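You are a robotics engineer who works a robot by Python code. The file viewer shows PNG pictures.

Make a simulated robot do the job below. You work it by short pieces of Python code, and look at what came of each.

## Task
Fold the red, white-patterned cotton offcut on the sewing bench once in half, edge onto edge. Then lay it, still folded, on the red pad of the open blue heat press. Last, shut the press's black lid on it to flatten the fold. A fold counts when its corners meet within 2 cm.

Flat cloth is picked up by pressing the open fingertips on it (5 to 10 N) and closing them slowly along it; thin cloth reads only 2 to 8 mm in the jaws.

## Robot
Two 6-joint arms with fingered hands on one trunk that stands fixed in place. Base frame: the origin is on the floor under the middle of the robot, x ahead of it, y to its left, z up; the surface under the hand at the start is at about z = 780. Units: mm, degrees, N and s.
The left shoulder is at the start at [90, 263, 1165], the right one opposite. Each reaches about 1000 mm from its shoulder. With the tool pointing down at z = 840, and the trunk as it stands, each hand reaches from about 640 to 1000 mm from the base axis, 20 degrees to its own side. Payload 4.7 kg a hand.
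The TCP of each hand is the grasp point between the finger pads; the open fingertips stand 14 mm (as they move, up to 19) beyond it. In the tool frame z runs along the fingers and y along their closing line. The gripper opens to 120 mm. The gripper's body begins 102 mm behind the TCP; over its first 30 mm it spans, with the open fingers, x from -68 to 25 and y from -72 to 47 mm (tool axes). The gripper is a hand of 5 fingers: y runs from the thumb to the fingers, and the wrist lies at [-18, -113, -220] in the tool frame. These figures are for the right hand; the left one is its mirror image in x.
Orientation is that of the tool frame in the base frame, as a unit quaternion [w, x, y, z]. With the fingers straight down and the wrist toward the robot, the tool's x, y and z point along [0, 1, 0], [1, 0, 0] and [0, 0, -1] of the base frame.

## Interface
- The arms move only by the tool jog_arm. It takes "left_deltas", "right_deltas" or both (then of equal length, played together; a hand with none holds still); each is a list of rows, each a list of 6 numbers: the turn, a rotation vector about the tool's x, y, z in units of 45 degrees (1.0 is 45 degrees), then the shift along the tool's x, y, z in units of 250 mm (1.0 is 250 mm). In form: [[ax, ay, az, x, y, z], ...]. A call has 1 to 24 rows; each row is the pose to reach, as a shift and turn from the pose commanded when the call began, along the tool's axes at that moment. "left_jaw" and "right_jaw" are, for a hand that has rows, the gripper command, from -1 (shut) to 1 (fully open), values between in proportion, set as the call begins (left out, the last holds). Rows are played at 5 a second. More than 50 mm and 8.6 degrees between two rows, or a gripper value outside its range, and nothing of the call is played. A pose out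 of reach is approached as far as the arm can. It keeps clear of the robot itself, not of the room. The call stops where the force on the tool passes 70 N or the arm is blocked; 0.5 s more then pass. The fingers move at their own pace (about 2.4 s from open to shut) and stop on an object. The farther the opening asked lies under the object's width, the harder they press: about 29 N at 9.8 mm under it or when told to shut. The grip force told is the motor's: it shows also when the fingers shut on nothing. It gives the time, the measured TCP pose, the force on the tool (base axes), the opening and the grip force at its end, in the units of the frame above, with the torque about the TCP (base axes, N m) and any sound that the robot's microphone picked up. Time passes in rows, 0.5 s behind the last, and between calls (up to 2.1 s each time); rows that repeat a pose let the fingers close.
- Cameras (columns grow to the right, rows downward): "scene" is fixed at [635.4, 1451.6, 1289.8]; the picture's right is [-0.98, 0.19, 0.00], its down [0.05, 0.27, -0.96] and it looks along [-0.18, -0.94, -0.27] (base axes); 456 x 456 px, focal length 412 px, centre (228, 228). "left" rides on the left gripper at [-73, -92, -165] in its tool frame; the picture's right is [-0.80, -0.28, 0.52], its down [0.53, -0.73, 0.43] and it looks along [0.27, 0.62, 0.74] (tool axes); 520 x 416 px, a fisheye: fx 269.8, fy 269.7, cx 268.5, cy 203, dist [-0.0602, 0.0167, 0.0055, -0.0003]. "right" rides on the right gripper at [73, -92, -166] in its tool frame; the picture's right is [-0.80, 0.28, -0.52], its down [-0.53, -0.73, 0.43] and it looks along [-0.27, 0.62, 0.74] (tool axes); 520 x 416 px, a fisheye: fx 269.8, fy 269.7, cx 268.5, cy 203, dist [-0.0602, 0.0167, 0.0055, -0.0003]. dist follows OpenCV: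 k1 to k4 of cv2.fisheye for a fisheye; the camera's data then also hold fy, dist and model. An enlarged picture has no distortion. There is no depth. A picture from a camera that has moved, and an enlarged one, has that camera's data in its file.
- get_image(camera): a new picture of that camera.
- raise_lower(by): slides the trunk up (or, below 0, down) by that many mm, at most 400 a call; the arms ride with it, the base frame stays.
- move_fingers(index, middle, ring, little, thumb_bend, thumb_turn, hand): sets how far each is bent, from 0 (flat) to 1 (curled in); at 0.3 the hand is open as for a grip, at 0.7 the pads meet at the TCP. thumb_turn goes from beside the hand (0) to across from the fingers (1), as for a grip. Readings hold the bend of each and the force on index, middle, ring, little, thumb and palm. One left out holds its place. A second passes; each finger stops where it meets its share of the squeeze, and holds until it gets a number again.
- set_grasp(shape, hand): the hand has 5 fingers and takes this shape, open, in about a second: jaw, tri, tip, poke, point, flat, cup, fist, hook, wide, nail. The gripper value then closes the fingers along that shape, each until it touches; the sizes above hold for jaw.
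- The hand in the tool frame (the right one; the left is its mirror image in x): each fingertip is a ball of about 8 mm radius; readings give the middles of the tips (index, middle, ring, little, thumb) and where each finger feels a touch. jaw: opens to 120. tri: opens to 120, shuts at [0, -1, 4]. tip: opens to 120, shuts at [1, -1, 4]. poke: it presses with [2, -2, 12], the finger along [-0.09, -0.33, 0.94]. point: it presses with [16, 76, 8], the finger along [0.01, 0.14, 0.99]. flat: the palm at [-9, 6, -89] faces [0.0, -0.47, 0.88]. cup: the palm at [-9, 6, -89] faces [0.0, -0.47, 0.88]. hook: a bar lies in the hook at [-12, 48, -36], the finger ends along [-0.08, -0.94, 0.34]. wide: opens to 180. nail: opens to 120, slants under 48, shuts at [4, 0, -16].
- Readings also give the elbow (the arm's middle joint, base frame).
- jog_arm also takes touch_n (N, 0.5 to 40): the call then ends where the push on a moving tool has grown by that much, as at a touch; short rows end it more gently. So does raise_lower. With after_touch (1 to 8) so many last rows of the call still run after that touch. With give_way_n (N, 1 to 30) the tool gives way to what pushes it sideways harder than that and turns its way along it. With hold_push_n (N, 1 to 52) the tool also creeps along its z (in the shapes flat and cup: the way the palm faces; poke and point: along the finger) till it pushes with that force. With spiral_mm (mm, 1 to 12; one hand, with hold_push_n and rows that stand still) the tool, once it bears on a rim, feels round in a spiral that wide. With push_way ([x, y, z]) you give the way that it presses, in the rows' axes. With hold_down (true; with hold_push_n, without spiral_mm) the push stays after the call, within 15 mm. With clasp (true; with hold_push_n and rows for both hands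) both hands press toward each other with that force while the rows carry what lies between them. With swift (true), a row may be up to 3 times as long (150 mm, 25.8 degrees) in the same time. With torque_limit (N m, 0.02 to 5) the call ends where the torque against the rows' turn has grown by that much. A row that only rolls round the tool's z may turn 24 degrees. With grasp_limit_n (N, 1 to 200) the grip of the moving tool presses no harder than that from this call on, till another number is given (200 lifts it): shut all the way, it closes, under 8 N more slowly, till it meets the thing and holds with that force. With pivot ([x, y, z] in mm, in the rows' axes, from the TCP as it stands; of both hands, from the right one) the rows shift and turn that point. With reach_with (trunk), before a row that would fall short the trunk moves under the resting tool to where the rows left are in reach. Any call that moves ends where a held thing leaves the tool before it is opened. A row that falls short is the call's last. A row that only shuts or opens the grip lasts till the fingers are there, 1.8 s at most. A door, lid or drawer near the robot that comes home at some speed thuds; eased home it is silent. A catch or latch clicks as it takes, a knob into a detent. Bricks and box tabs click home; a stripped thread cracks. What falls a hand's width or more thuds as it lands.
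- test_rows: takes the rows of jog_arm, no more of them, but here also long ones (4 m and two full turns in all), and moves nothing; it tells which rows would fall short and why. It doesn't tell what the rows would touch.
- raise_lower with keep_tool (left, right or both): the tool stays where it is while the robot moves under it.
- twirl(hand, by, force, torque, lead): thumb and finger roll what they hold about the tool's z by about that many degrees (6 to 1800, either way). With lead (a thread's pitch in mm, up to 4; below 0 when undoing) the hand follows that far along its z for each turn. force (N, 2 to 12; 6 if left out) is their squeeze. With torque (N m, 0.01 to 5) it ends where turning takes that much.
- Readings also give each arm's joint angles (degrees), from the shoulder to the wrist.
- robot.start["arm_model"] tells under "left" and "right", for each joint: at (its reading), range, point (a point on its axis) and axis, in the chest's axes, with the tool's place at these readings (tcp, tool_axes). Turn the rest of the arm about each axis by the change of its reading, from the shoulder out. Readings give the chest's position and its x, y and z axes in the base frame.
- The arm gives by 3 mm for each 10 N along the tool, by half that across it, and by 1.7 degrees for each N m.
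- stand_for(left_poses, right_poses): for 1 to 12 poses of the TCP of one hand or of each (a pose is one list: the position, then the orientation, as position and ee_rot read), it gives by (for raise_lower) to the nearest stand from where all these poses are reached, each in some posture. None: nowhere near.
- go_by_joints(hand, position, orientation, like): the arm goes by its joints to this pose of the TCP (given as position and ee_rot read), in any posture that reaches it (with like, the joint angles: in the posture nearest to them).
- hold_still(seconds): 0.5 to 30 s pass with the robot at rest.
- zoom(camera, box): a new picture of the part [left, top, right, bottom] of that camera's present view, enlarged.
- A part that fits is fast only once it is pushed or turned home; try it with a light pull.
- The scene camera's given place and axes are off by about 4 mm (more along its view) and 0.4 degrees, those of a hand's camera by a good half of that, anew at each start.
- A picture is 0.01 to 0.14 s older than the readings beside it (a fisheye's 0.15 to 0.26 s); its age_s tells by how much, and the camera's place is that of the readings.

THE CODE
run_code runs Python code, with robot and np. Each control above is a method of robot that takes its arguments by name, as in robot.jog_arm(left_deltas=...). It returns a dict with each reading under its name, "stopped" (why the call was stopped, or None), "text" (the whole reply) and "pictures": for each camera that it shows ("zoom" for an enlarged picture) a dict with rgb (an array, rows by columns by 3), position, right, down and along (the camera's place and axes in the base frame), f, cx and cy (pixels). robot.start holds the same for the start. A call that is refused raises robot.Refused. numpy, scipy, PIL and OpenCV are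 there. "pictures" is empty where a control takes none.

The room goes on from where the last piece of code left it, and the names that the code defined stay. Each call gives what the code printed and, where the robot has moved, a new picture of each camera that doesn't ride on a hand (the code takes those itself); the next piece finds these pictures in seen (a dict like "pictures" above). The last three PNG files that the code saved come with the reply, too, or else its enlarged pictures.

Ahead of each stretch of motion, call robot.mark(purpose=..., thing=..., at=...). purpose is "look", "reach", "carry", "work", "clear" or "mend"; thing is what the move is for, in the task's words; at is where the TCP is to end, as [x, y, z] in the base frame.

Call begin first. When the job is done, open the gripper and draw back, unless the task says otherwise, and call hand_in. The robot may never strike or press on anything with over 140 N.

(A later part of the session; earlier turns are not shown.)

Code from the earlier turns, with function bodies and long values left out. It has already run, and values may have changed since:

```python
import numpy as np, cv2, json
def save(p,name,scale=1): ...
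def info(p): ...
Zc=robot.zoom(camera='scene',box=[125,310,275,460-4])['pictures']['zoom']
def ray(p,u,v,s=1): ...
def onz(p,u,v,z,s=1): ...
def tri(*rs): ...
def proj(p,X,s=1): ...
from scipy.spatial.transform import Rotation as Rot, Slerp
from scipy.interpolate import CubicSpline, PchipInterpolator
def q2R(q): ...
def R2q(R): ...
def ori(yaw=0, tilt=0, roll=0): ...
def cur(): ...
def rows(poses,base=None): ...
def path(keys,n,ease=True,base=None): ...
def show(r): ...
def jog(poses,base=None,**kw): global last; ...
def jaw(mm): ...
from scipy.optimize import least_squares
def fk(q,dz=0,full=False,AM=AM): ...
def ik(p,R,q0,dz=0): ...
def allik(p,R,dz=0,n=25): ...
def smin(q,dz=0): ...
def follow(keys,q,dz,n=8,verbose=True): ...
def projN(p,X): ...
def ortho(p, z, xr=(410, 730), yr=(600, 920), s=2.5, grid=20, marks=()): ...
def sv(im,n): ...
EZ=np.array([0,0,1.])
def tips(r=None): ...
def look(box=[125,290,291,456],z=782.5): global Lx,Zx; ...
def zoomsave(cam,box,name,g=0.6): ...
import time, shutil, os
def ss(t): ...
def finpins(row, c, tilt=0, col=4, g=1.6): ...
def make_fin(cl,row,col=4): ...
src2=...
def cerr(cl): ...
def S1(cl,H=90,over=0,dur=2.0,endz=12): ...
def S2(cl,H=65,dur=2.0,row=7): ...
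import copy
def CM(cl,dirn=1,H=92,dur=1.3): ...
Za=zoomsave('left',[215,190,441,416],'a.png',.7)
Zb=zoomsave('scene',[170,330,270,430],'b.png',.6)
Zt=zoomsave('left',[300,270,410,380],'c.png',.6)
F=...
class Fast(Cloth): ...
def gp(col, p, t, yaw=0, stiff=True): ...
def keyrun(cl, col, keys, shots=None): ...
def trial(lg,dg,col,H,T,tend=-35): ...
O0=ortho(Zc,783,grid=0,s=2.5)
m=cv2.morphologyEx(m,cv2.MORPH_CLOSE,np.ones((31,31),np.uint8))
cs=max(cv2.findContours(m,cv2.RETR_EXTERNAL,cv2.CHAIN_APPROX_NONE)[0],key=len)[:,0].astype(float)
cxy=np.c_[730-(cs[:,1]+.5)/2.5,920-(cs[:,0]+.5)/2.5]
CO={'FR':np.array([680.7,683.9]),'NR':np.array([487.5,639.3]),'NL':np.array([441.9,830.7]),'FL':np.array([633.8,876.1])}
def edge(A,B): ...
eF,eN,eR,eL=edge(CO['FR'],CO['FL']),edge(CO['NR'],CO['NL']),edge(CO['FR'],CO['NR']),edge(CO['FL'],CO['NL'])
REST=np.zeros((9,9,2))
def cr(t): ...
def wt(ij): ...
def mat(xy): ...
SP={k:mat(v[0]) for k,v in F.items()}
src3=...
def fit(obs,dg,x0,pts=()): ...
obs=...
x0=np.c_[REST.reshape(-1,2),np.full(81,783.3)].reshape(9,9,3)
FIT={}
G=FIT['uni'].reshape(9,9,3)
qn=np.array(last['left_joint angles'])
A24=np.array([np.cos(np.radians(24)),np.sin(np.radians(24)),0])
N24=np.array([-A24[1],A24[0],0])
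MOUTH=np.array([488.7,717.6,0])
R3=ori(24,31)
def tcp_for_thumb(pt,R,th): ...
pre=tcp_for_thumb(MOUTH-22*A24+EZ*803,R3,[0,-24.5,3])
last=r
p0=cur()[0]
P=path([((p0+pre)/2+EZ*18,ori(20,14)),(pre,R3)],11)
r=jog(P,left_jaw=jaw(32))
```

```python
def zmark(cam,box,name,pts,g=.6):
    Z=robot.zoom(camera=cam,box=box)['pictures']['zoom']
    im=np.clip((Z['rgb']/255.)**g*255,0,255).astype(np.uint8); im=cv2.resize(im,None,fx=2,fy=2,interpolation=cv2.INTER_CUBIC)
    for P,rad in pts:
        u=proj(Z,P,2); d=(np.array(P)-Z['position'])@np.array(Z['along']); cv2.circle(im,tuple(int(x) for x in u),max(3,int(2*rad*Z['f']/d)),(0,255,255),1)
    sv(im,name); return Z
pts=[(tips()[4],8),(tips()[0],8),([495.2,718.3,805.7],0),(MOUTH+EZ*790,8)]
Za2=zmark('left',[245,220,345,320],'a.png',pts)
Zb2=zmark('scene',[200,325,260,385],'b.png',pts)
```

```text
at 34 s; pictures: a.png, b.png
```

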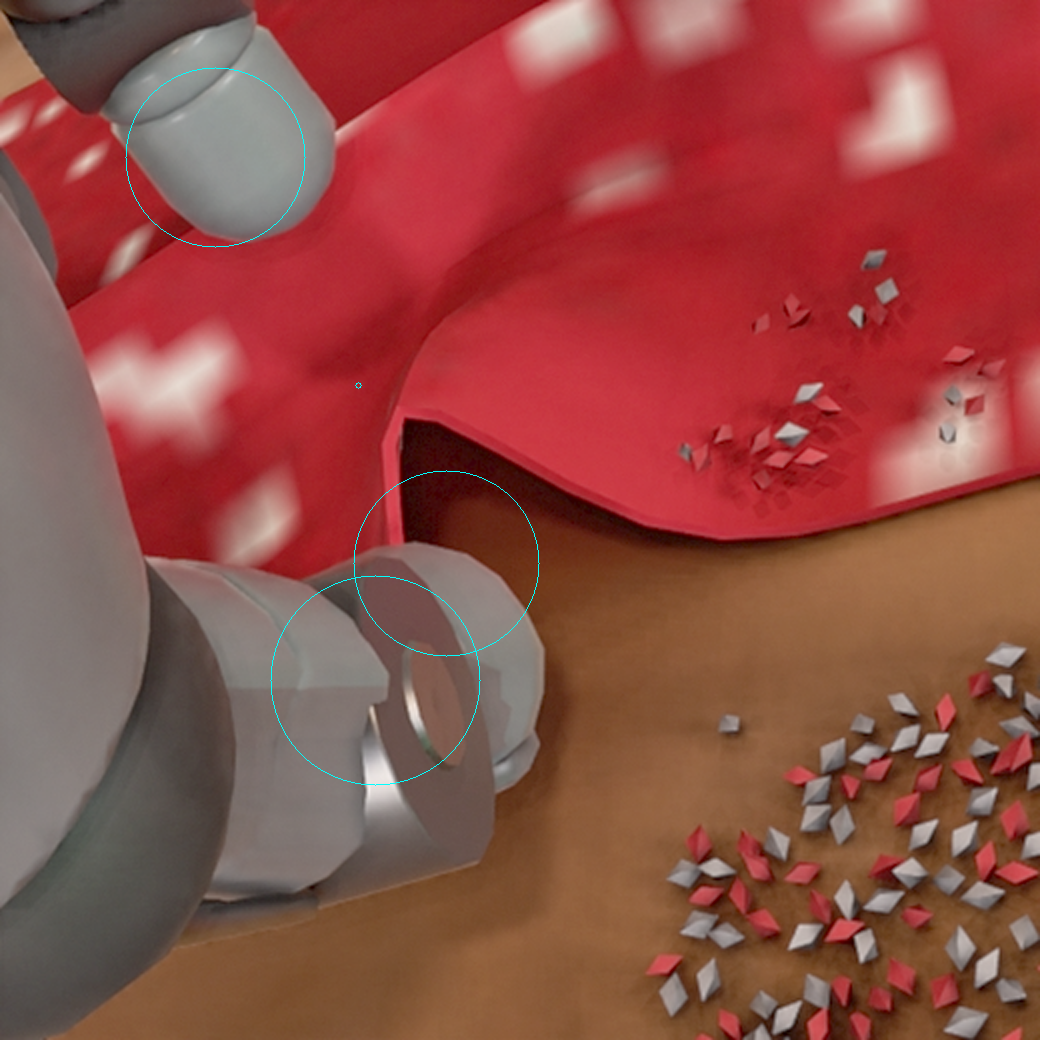

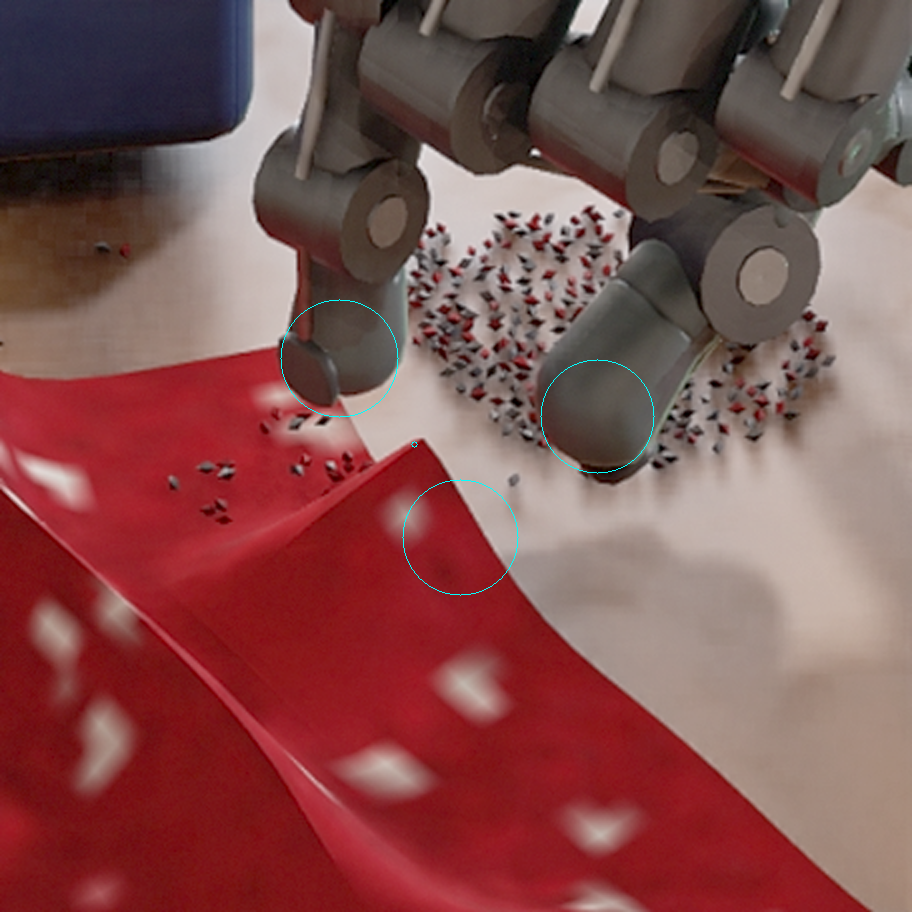

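```python
print(tri(ray(Za2,403,408,2),ray(Zb2,423,438,2)))
TH=np.array([0.5,-25,3.6])
way=[(-19,796),(-15,792),(-11,790.5),(-6,790.3),(-1,790.3),(3,790.3),(7,790.5),(10,791)]
P=[(tcp_for_thumb(MOUTH+a*A24+EZ*z,R3,TH),R3) for a,z in way]
robot.mark(purpose='reach',thing='thumb under the near edge of the cotton offcut',at=P[-1][0].round().tolist())
r=jog(P,touch_n=3); print(tips())
pts=[(tips()[4],8),(tips()[0],8)]
Za2=zmark('left',[225,200,365,340],'a.png',pts)
Zb2=zmark('scene',[185,325,265,405],'b.png',pts)
```

```text
(array([493.2, 714. , 803.7]), [0.1, 0.1])
t 36.2 stopped None
  position [515.8, 728.8, 807.9]
  ee_rot [0.146, 0.526, 0.807, 0.225]
  wrist_force [-1.0, 0.9, 1.3]
  moment [0.01, 0.04, -0.01]
  gripper_width 32.8
  finger_force 0.1
  finger forces [0.0, 0.0, 0.0, 0.0, 1.2, 0.0]
  fingertips [[-0.1, 23.9, 5.4], [10.6, -3.3, -55.9], [29.9, -9.3, -66.0], [44.0, -10.6, -73.4], [0.2, -25.9, 2.3]]
  joint angles [-16.1, 55.4, 0.0, 93.0, -10.0, -22.1, 71.9]
  elbow [1.4, 615.8, 1036.2]
  left joints allow a turn about the tool's z of [10.0, -150.0]
  trunk travel left (down, up) [-750.0, 190.0]
  chest position [3.7, 4.2, 1273.5]
[[537.1 738.1 815.6]
 [482.5 725.6 854.1]
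 [465.3 739.1 859.6]
 [455.  750.  865.3]
 [496.5 720.5 792.5]]
at 36 s; pictures: scene, a.png, b.png
```

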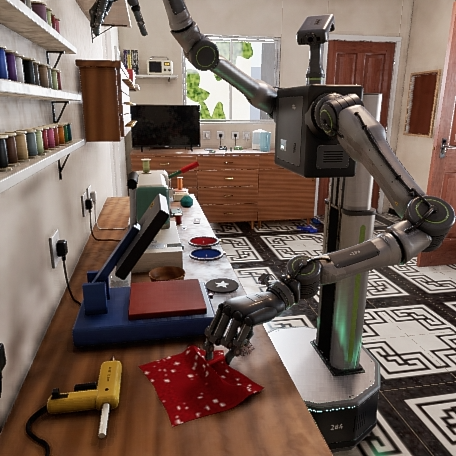

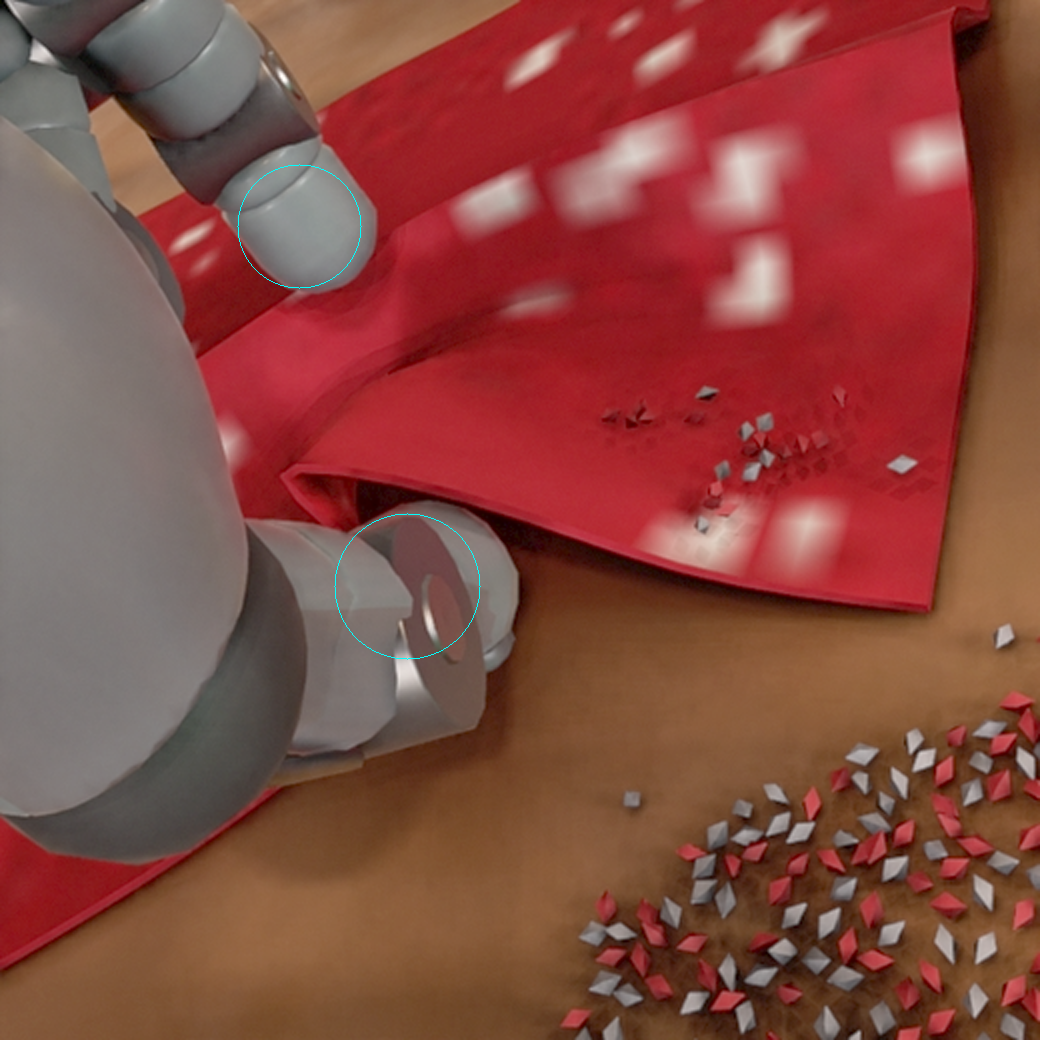

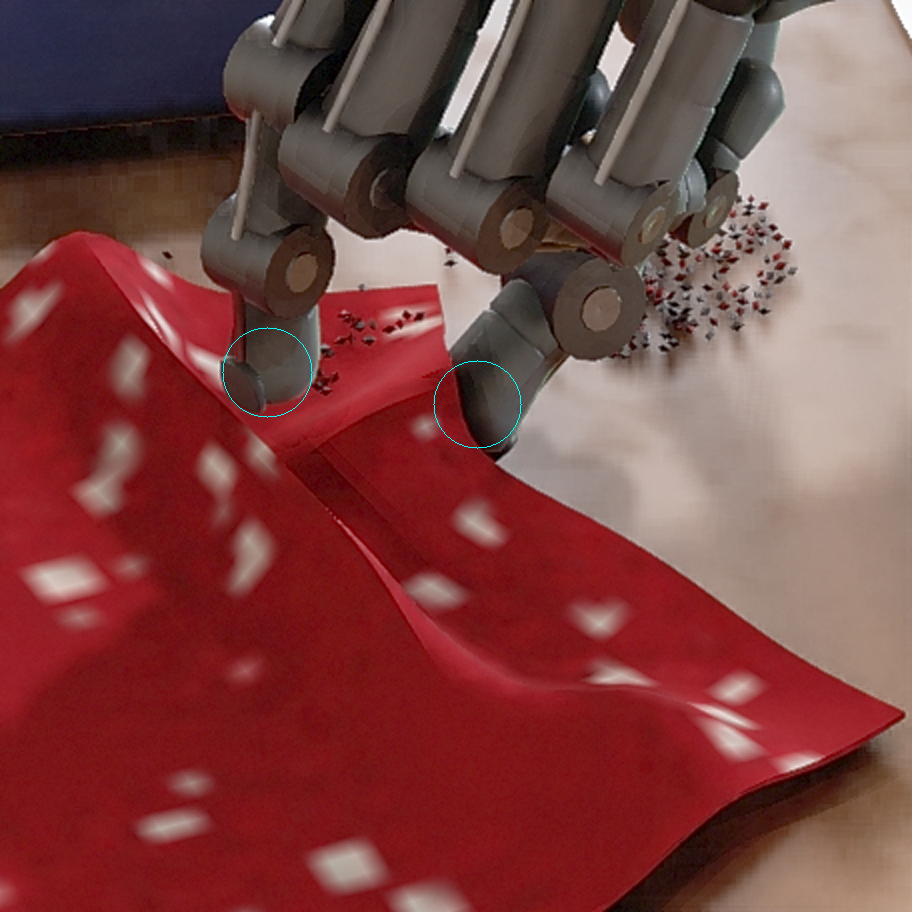

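```python
ap=tri(ray(Za2,287,472,2),ray(Zb2,455,368,2)); nr=tri(ray(Za2,932,608,2),ray(Zb2,438,284,2)); print(ap,nr)
def an(P): d=np.array(P)-tips()[4]; return np.round([d@A24,d@N24,P[2]],1)
print(an(ap[0]),an(nr[0]),'left foot',an(onz(Zb2,498,460,783.5,2)))
for uv in [(350,470),(430,488),(520,520),(600,548),(700,578)]:
    o,d=ray(Za2,*uv,2); print(uv,[an(o+d*(z-o[2])/d[2]).tolist() for z in (785,792,800)])
look()
```

```text
(array([502.3, 729.9, 806.9]), [0.0, 0.0]) (array([493.8, 664.8, 782.4]), [0.2, 0.2])
[  9.1   6.2 806.9] [-25.1 -49.8 782.4] left foot [ -1.    5.2 783.5]
(350, 470) [[37.0, 13.7, 785.0], [26.2, 8.5, 792.0], [13.9, 2.5, 800.0]]
(430, 488) [[24.7, 1.3, 785.0], [14.6, -3.2, 792.0], [3.1, -8.4, 800.0]]
(520, 520) [[10.7, -10.7, 785.0], [1.5, -14.5, 792.0], [-9.1, -18.8, 800.0]]
(600, 548) [[0.0, -20.0, 785.0], [-8.6, -23.2, 792.0], [-18.4, -26.9, 800.0]]
(700, 578) [[-11.0, -30.2, 785.0], [-18.9, -32.8, 792.0], [-28.0, -35.8, 800.0]]
at 36 s; pictures: l.png, z.png
```

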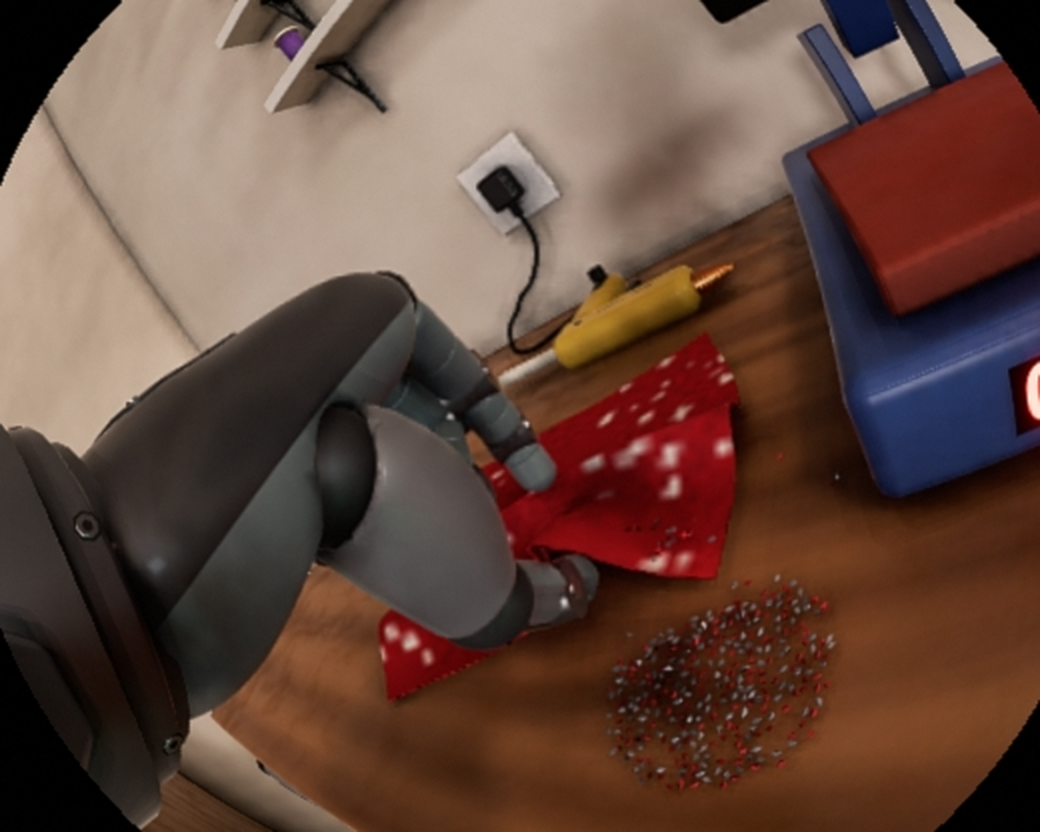

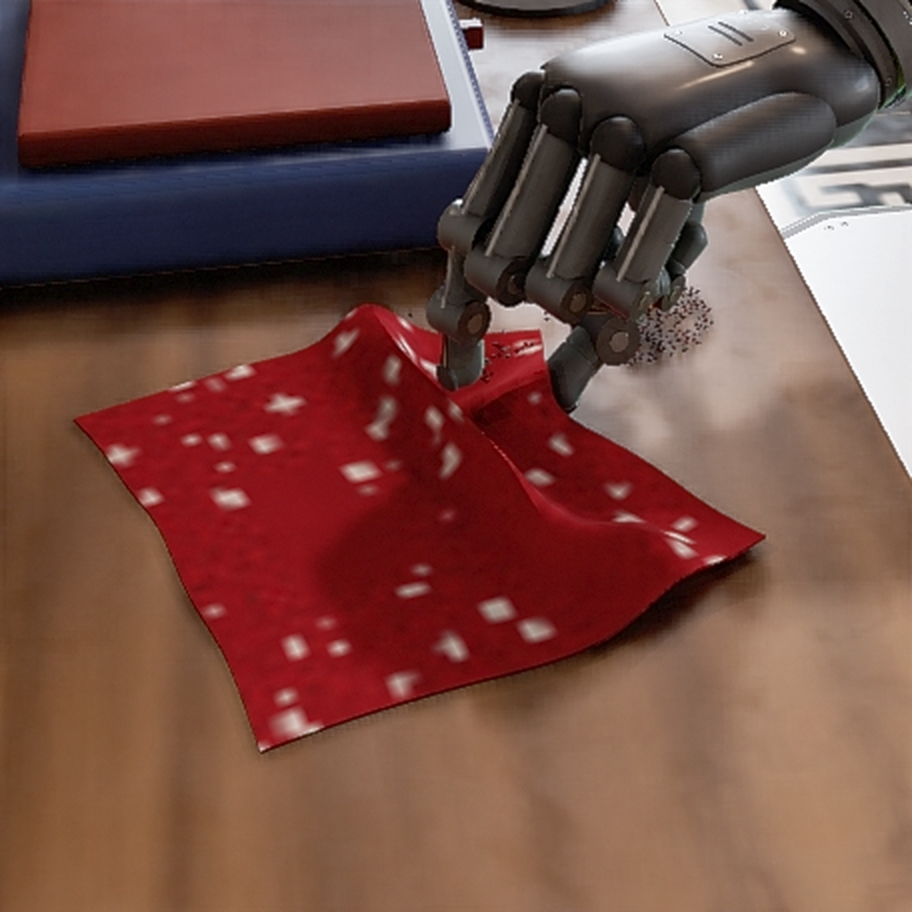

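```python
src4=src3.replace("m=dist<9.3","m=dist<s.rb").replace("(9.3-dist[m])","(s.rb-dist[m])").replace("s.N=N;","s.N=N;s.rb=11;").replace("s.muc*fn/sp,60","s.muc*fn/sp,60").replace("muf*fn/sp,500","muf*fn/sp,900")
exec(src4)
Z0c=782.0
def drawc(cl,balls=(),az=20,el=35,c=(530,740,15),sz=300,sc=1.6,txt=''):
    az_,el_=np.radians([az,el]); r=np.array([-np.cos(az_),np.sin(az_),0]); f=np.array([-np.sin(az_)*np.cos(el_),-np.cos(az_)*np.cos(el_),-np.sin(el_)]); dn=np.cross(f,r)
    im=cl.draw(az,el,c,sz,sc,txt)
    for b in balls:
        X=np.array(b)-c; cv2.circle(im,(int(X@r*sc+sz/2),int(X@dn*sc+sz/2)),int(9.5*sc),(0,160,0),1)
    return im
def handballs(pt,op,yaw,tilt):
    R=ori(yaw,tilt); y=R.apply([0,1,0]); z=R.apply([0,0,1]); pt=np.array(pt,float); dth=-z*np.cos(.45)-y*np.sin(.45); pi=pt+y*op; di=-z*np.cos(.6)+y*np.sin(.6)
    return [pt,pt+8*dth,pt+16*dth,pt+24*dth,pi,pi+9*di,pi+18*di]
def start(lg,dg,mu=.7):
    cl=RC(lg,dg,mu=mu); X=FIT[dg].copy(); X[:,2]=np.maximum(X[:,2]-785.5,0); cl.x=X; 
    X0=X.copy(); cl.run(.1,lambda t:{i:X0[i] for i in (0,8,72,80,75)}); cl.run(.4); return cl
out=[]; ST={}
for lg,dg in [(13,'uni'),(18,'uni'),(24,'uni'),(18,'alt2')]:
    cl=start(lg,dg); ims=[drawc(cl,txt=f'{lg} {dg} {cl.x[75].round()}')]
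    b=lambda t:handballs(MOUTH+A24*(-15+24*t)+EZ*9.5,50,24,31)
    cl.run(1.0,balls=b,muf=1.2); ims+=[drawc(cl,b(1),txt=str(cl.x[75].round())),drawc(cl,b(1),az=250,el=35)]; ST[lg,dg]=copy.deepcopy(cl)
    p1=b(1)[0]; y=ori(24,31).apply([0,1,0])
    b=lambda t:handballs(p1+y*15*t,50-30*t,24,31)
    cl.run(.7,balls=b,muf=1.2); ims+=[drawc(cl,b(1),txt=str(cl.x[75].round())),drawc(cl,b(1),az=250,el=35)]
    out.append(np.hstack(ims))
sv(np.vstack(out),'sim.png')
```

```text
at 36 s; pictures: sim.png
```

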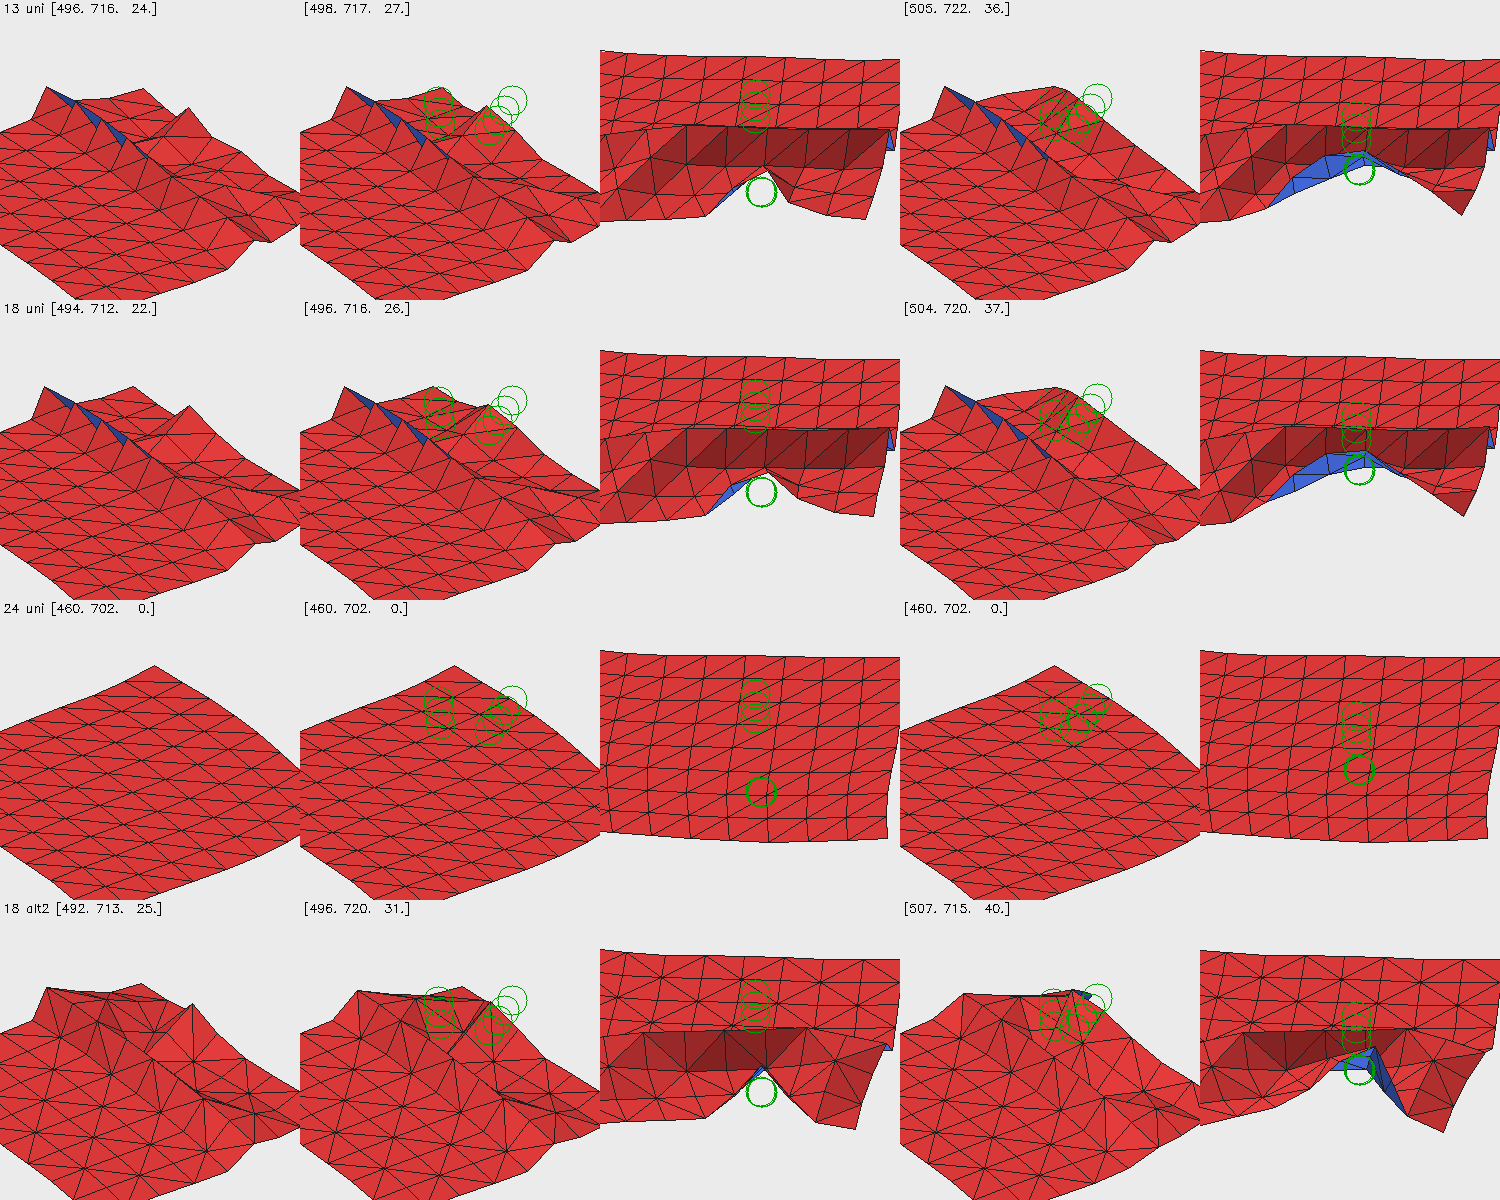

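```python
base={lg:start(lg,'uni') for lg in (14,18)}
for lg in base:
  for rb,muf,lat in [(12.5,1.5,-1),(12.5,2.0,-3),(14,1.5,-2),(14,1.5,1)]:
    cl=copy.deepcopy(base[lg]); cl.rb=rb
    b=lambda t:handballs(MOUTH+A24*(-15+25*t)+N24*lat+EZ*10.5,50,24,31)
    cl.run(.9,balls=b,muf=muf); d=lambda i:np.round([(cl.x[i]-b(1)[0])@A24,(cl.x[i]-b(1)[0])@N24,cl.x[i,2]]).tolist()
    print(lg,rb,muf,lat,'apex',d(75),'col2',d(74),'col4',d(76),'NR',d(72)); ST[lg,rb,muf,lat]=(cl,b(1)[0])
```

```text
14 12.5 1.5 -1 apex [-0.0, -2.0, 29.0] col2 [-10.0, -20.0, 15.0] col4 [-5.0, 20.0, 17.0] NR [-20.0, -65.0, 0.0]
14 12.5 2.0 -3 apex [-0.0, 0.0, 29.0] col2 [-9.0, -19.0, 17.0] col4 [-7.0, 20.0, 16.0] NR [-19.0, -64.0, 0.0]
14 14 1.5 -2 apex [0.0, -0.0, 30.0] col2 [-8.0, -21.0, 19.0] col4 [-4.0, 21.0, 19.0] NR [-19.0, -64.0, 0.0]
14 14 1.5 1 apex [0.0, -3.0, 29.0] col2 [-9.0, -21.0, 15.0] col4 [-2.0, 20.0, 21.0] NR [-21.0, -66.0, 0.0]
18 12.5 1.5 -1 apex [-3.0, -3.0, 29.0] col2 [-11.0, -22.0, 15.0] col4 [-5.0, 20.0, 21.0] NR [-19.0, -68.0, 0.0]
18 12.5 2.0 -3 apex [-3.0, -2.0, 29.0] col2 [-10.0, -21.0, 15.0] col4 [-6.0, 21.0, 20.0] NR [-18.0, -67.0, 0.0]
18 14 1.5 -2 apex [-2.0, -3.0, 30.0] col2 [-10.0, -22.0, 16.0] col4 [-5.0, 20.0, 23.0] NR [-19.0, -67.0, -0.0]
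18 14 1.5 1 apex [-2.0, -6.0, 30.0] col2 [-10.0, -24.0, 15.0] col4 [-3.0, 18.0, 24.0] NR [-19.0, -69.0, 0.0]
at 36 s; pictures: none, as the robot has not moved
```

```python
def folded_state(lg,dg='uni',seed=3):
    cl=Cloth(lg,dg,seed=seed,mu=.7,th=3.6); X=cl.x0.reshape(9,9,3).copy(); X[...,2]=0
    for i in range(5,9): X[i,:,0]=2*X[4,:,0]-X[i,:,0]; X[i,:,2]=4.0
    X[4,:,2]=2; cl.x=X.reshape(81,3); cl.run(.3); return cl
def carry(cl,ids,anchor,d,H,L,tl=35,T=1.6,dirn=-1,extra=25):
    # ids pinned rigidly; d = horizontal direction in which the cloth extends from the grip
    d=np.array(d,float); ax=np.cross(d,EZ); p0=cl.x[anchor].mean(0); loc={i:cl.x[i]-p0 for i in ids}
    def pins(p,ang): R=Rot.from_rotvec(-ax*np.radians(ang)); return {i:np.maximum(p+R.apply(v),[-1e9,-1e9,0]) for i,v in loc.items()}
    K=np.array([[0,0,0,0],[.15,3,25,55],[.55,.5*L,.75*H,65],[1,.8*L,H,65]]); sp=PchipInterpolator(K[:,0],K[:,1:]); tab=[pins(p0+v[0]*d+v[1]*EZ,v[2]) for v in sp(np.linspace(0,1,200))]
    cl.run(T*.8,lambda t:tab[int(t*199)]); p1=p0+.8*L*d+H*EZ; cl.run(.3,lambda t:tab[-1]); ims=[cl.draw(az=90,el=50,c=p1-50*EZ)]
    K=np.array([[0,0,H,65],[.7,L*.8,30,55],[1,L+extra,14,35]]); sp=PchipInterpolator(K[:,0],K[:,1:]); tab=[pins(p1*[1,1,0]-v[0]*d+v[1]*EZ,v[2]) for v in sp(np.linspace(0,1,200))]
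    cl.run(T,lambda t:tab[int(t*199)]); cl.run(.3); ims.append(cl.draw(az=90,el=89,c=cl.x.mean(0),txt=cerr(cl))); return ims
t0=time.time(); out=[]
for lg in (14,18):
    b=folded_state(lg); ims=[]
    ims+=carry(copy.deepcopy(b),[40,31,49],[40],[1,0,0],110,100)
    ims+=carry(copy.deepcopy(b),[4,76,13,67],[4,76],[-1,0,0],110,100)
    ims+=carry(copy.deepcopy(b),[18,54,19,55],[18,54],[0,1,0],205,200)
    out.append(np.hstack(ims)); print(time.time()-t0)
sv(np.vstack(out),'sim.png')
```

```text
33.35589957237244
62.689377546310425
at 36 s; pictures: sim.png
```

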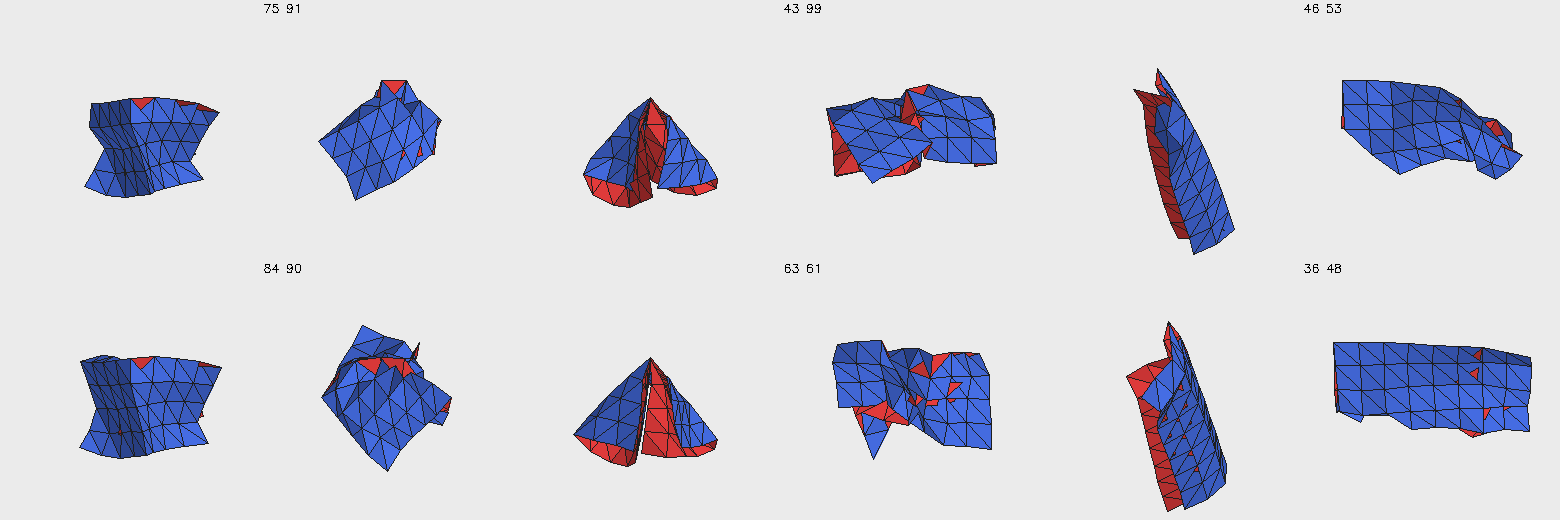

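```python
p0,Rc=cur()
P=[(p0+a*A24+n*N24+z*EZ,R3) for a,n,z in [(1,-3,0),(3.5,-6,0),(7,-8,0.5),(11,-9,1),(14,-9,2)]]
robot.mark(purpose='reach',thing='thumb under the near edge of the cotton offcut',at=P[-1][0].round().tolist())
r=jog(P); print(tips())
pts=[(tips()[4],8),(tips()[0],8)]
Za2=zmark('left',[225,200,365,340],'a.png',pts)
Zb2=zmark('scene',[185,325,265,405],'b.png',pts)
```

```text
t 37.9 stopped None
  position [531.8, 725.5, 809.7]
  ee_rot [0.145, 0.525, 0.808, 0.225]
  wrist_force [0.6, 0.1, -0.4]
  moment [0.02, 0.02, 0.02]
  gripper_width 33.2
  finger_force 0.0
  finger forces [0.1, 0.0, 0.0, 0.0, 0.1, 0.1]
  fingertips [[-0.1, 23.9, 5.4], [10.6, -3.3, -55.9], [29.9, -9.3, -66.0], [44.0, -10.6, -73.4], [-0.4, -25.2, 2.7]]
  joint angles [-13.7, 54.6, 0.0, 92.1, -7.1, -22.9, 67.8]
  elbow [15.3, 615.2, 1029.3]
  left joints allow a turn about the tool's z of [10.0, -150.0]
  trunk travel left (down, up) [-750.0, 190.0]
  chest position [5.1, 3.8, 1273.2]
[[553.1 734.9 817.4]
 [498.6 722.2 855.9]
 [481.3 735.6 861.5]
 [471.1 746.5 867.2]
 [513.5 716.9 794.4]]
at 39 s; pictures: scene, a.png, b.png
```

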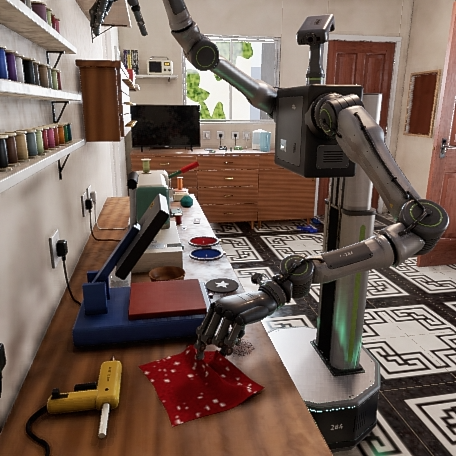

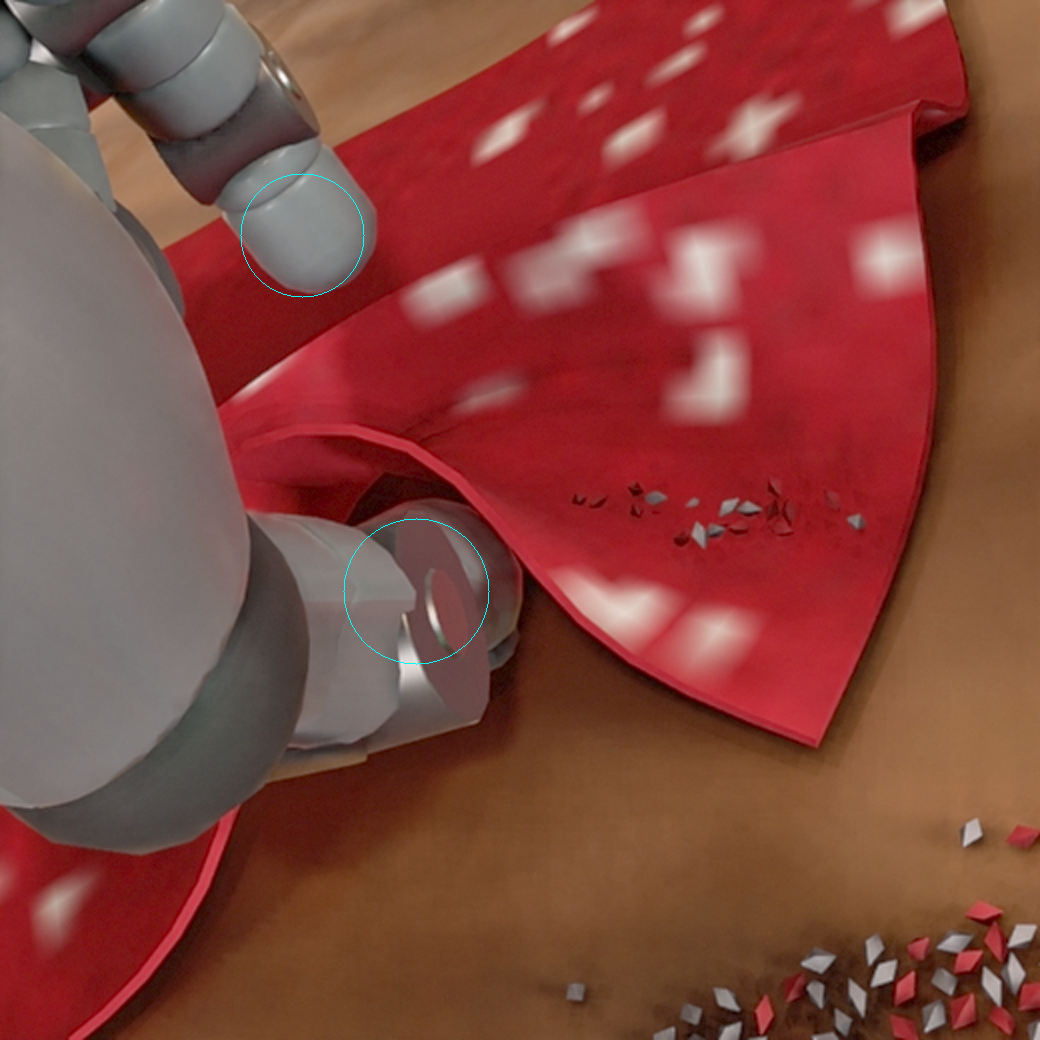

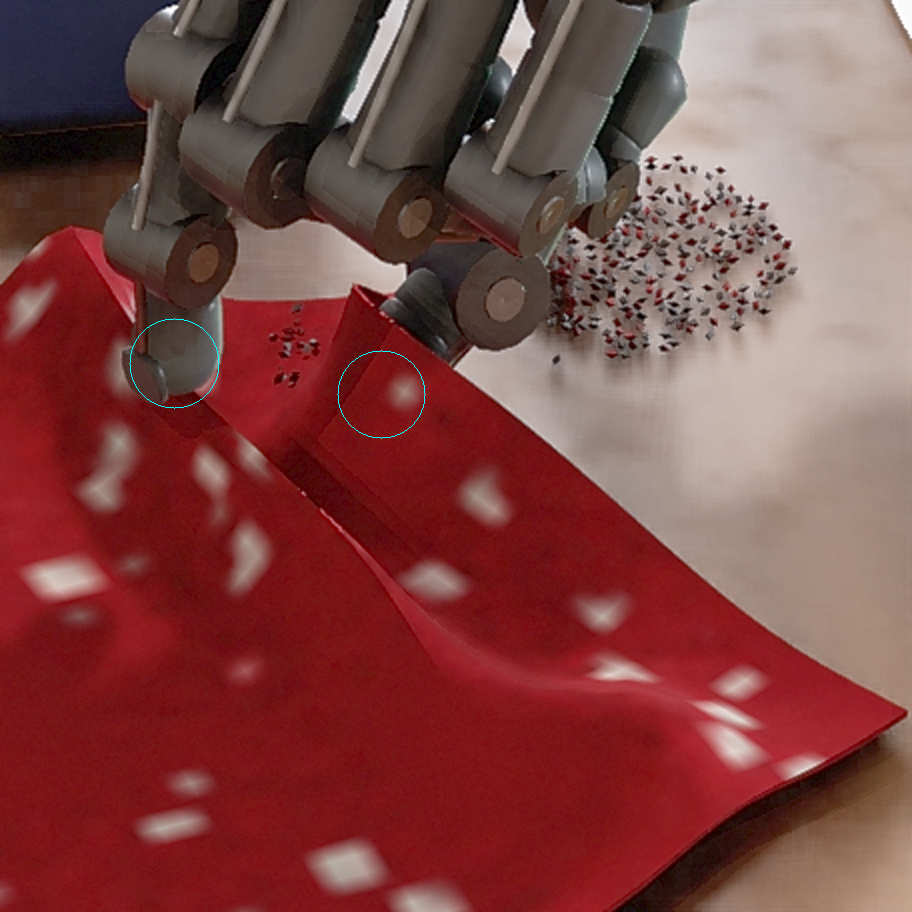

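```python
for n,a_,b_ in [('col2',(385,437),(355,284)),('col3',(275,432),(388,315)),('spot l',(445,290),None),('spot q',(490,392),None),('ridge end',(915,108),(73,227)),('u',(62,908),(483,495)),('v',(62,908),(603,611))]:
    if b_: P,e=tri(ray(Za2,*a_,2),ray(Zb2,*b_,2)); print(n,P,e,an(P))
for n,a_ in [('valley',(425,435)),('ridge',(300,348)),('ridge',(400,295))]:
    o,d=ray(Za2,*a_,2); print(n,[an(o+d*(z-o[2])/d[2]).tolist() for z in (785,795,807)])
for n,b_ in [('valley',(320,442)),('valley',(295,440)),('ridge',(305,495)),('ridge',(230,425)),('t',(403,393))]:
    o,d=ray(Zb2,*b_,2); print(n,[an(o+d*(z-o[2])/d[2]).tolist() for z in (790,798,807)])
```

```text
col2 [517.2 708.9 812.9] [0.4, 0.4] [ 1.000e-01 -8.800e+00  8.129e+02]
col3 [515.4 722.6 816.1] [2.6, 2.6] [  4.1   4.4 816.1]
ridge end [563.6 661.  800.9] [0.3, 0.3] [ 23.  -71.4 800.9]
u [490.5 753.6 792.9] [11.2, 11.2] [ -6.1  42.9 792.9]
v [484.4 769.6 782.6] [0.7, 0.7] [ -5.1  60.  782.6]
valley [[40.1, 4.2, 785.0], [24.7, -2.3, 795.0], [6.2, -10.1, 807.0]]
ridge [[78.6, 26.8, 785.0], [60.0, 18.4, 795.0], [37.7, 8.3, 807.0]]
ridge [[76.6, 7.6, 785.0], [58.1, 0.8, 795.0], [36.0, -7.3, 807.0]]
valley [[13.5, 0.4, 790.0], [19.8, 10.3, 798.0], [27.0, 21.5, 807.0]]
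valley [[16.9, -2.7, 790.0], [23.2, 7.3, 798.0], [30.2, 18.5, 807.0]]
ridge [[24.3, 12.2, 790.0], [30.5, 21.9, 798.0], [37.4, 32.9, 807.0]]
ridge [[24.0, -13.3, 790.0], [30.2, -3.1, 798.0], [37.1, 8.3, 807.0]]
t [[-7.2, -3.7, 790.0], [-0.5, 6.4, 798.0], [7.0, 17.6, 807.0]]
at 39 s; pictures: none, as the robot has not moved
```

```python
A18=np.array([np.cos(np.radians(18)),np.sin(np.radians(18)),0]); N18=np.array([-A18[1],A18[0],0])
def foldsim(lg,col,H=55,T=1.5,mu=.9,dg='uni',selfc=False,tend=-25,over=0):
    cl=RC(lg,dg,mu=mu); X=FIT[dg].copy(); X[:,2]=np.maximum(X[:,2]-785.5,0); cl.x=X
    if not selfc: cl.ok[:]=False
    cl.run(.2); a=cl.x[72+col].copy(); b=cl.x[col].copy()*[1,1,0]+over*A18; s=lambda f:(a+(b-a)*f)[:2]
    keys=[[0,*a,70,24],[.4,*s(.1),35,35,22],[.4+.25*T,*s(.28),H*.95,0,20],[.4+.5*T,*s(.5),H+5,-30,18],[.4+.75*T,*s(.78),H*.85,-30,18],[.4+T,*s(.93),27,tend,18]]
    ims=[]; K=np.array(keys,float); sp=PchipInterpolator(K[:,0],K[:,1:]); tab=[gp(col,v[:3],v[3],v[4]) for v in sp(np.linspace(0,K[-1,0],800))]
    for a_,b_ in [(0,.6),(.6,1)]:
        cl.run(K[-1,0]*(b_-a_),lambda t:tab[int((a_+(b_-a_)*t)*799)]); ims.append(drawc(cl,c=(580,760,15),sz=220,sc=.9))
    cl.run(.4); ims.append(drawc(cl,az=90,el=89,c=(590,765,0),sz=220,sc=.9,txt=f'{lg} c{col} '+cerr(cl))); return ims,cl
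out=[]
for lg in (15,18,21,24):
    ims=[]
    for col in (2,3,4,5): 
        i_,cl=foldsim(lg,col); ims+=[i_[0],i_[2]]
    out.append(np.hstack(ims))
sv(np.vstack(out),'sim.png')
```

```text
at 39 s; pictures: sim.png
```

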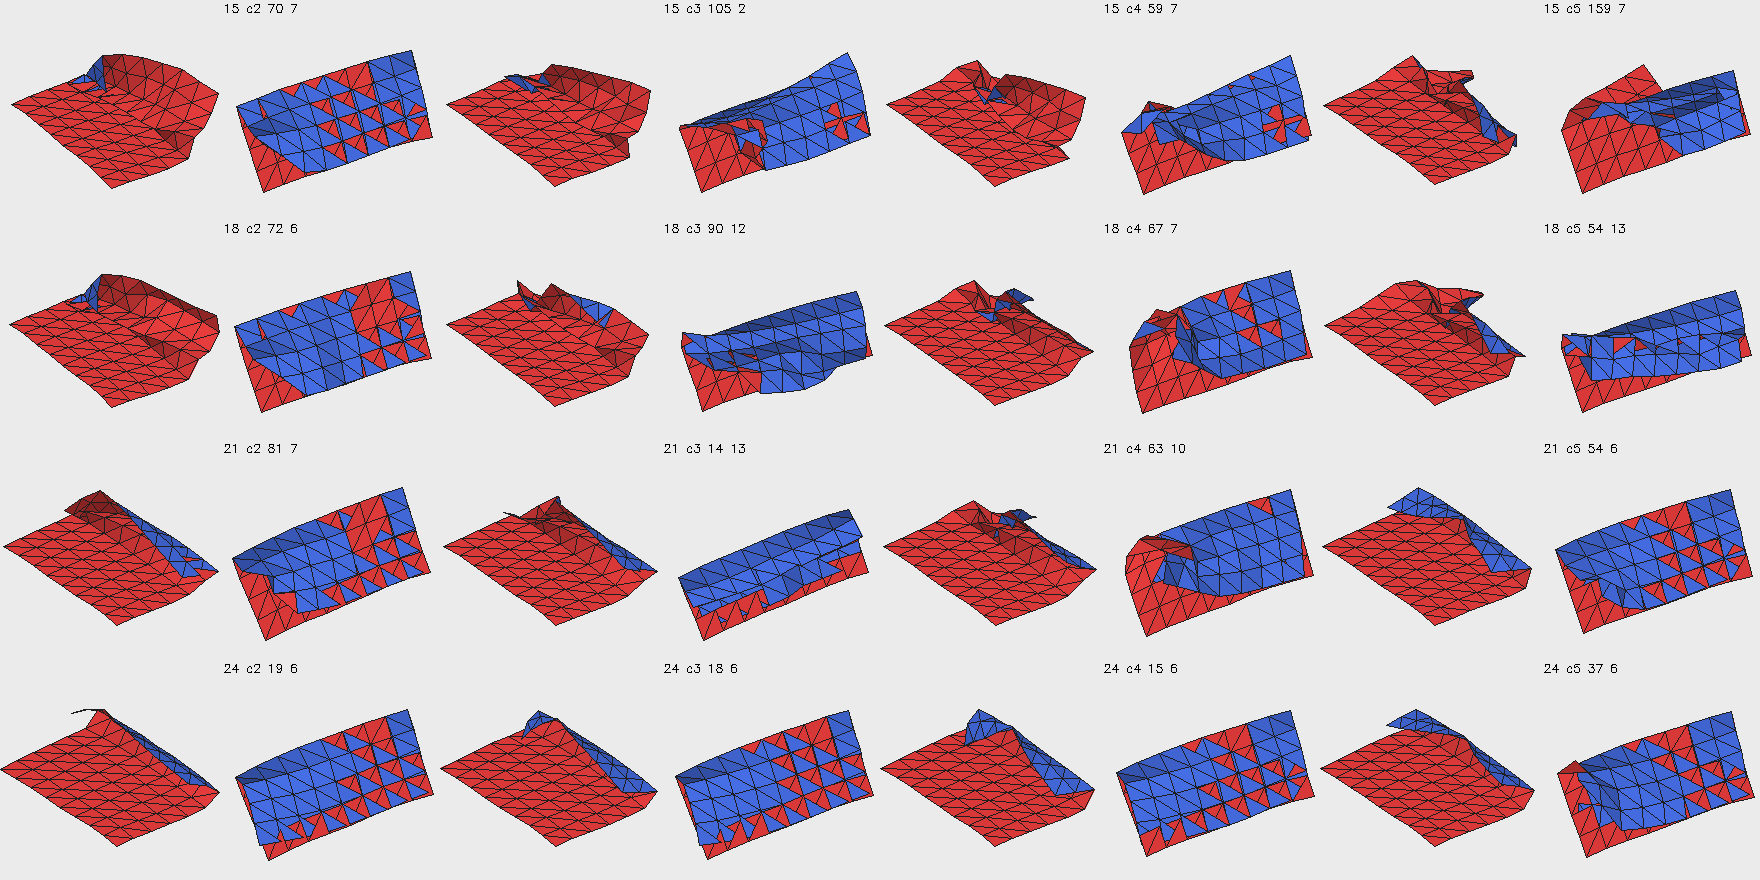

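```python
p0,Rc=cur()
P=[(p0+a*A24+z*EZ,R3) for a,z in [(-2,3),(-4,4),(-5,4),(-5,4),(-5,4),(-5,4)]]
robot.mark(purpose='work',thing='pinch the near edge of the cotton offcut',at=P[-1][0].round().tolist())
r=jog(P,left_jaw=-1,grasp_limit_n=10); print(tips())
pts=[(tips()[4],8),(tips()[0],8)]
Za2=zmark('left',[225,200,365,340],'a.png',pts)
Zb2=zmark('scene',[185,325,265,405],'b.png',pts)
```

```text
t 40.3 stopped None
  position [528.9, 724.2, 812.7]
  ee_rot [0.147, 0.525, 0.809, 0.221]
  wrist_force [0.1, -0.4, 0.1]
  moment [0.02, 0.01, -0.06]
  gripper_width 0.3
  finger_force 2.8
  finger forces [0.0, 0.0, 0.0, 0.0, 0.1, 0.0]
  fingertips [[-1.9, 6.1, 5.0], [11.1, -4.4, -56.1], [29.9, -9.3, -66.0], [44.0, -10.6, -73.4], [-0.1, -12.4, 3.8]]
  joint angles [-14.4, 55.4, 0.0, 93.1, -6.4, -23.3, 68.5]
  elbow [12.7, 616.4, 1030.6]
  left joints allow a turn about the tool's z of [10.0, -150.0]
  trunk travel left (down, up) [-750.0, 190.0]
  chest position [5.0, 3.7, 1273.2]
[[536.8 725.6 811.5]
 [494.6 721.4 858.6]
 [478.5 734.9 864.5]
 [468.3 745.8 870.1]
 [521.  720.5 803.1]]
at 41 s; pictures: scene, a.png, b.png
```

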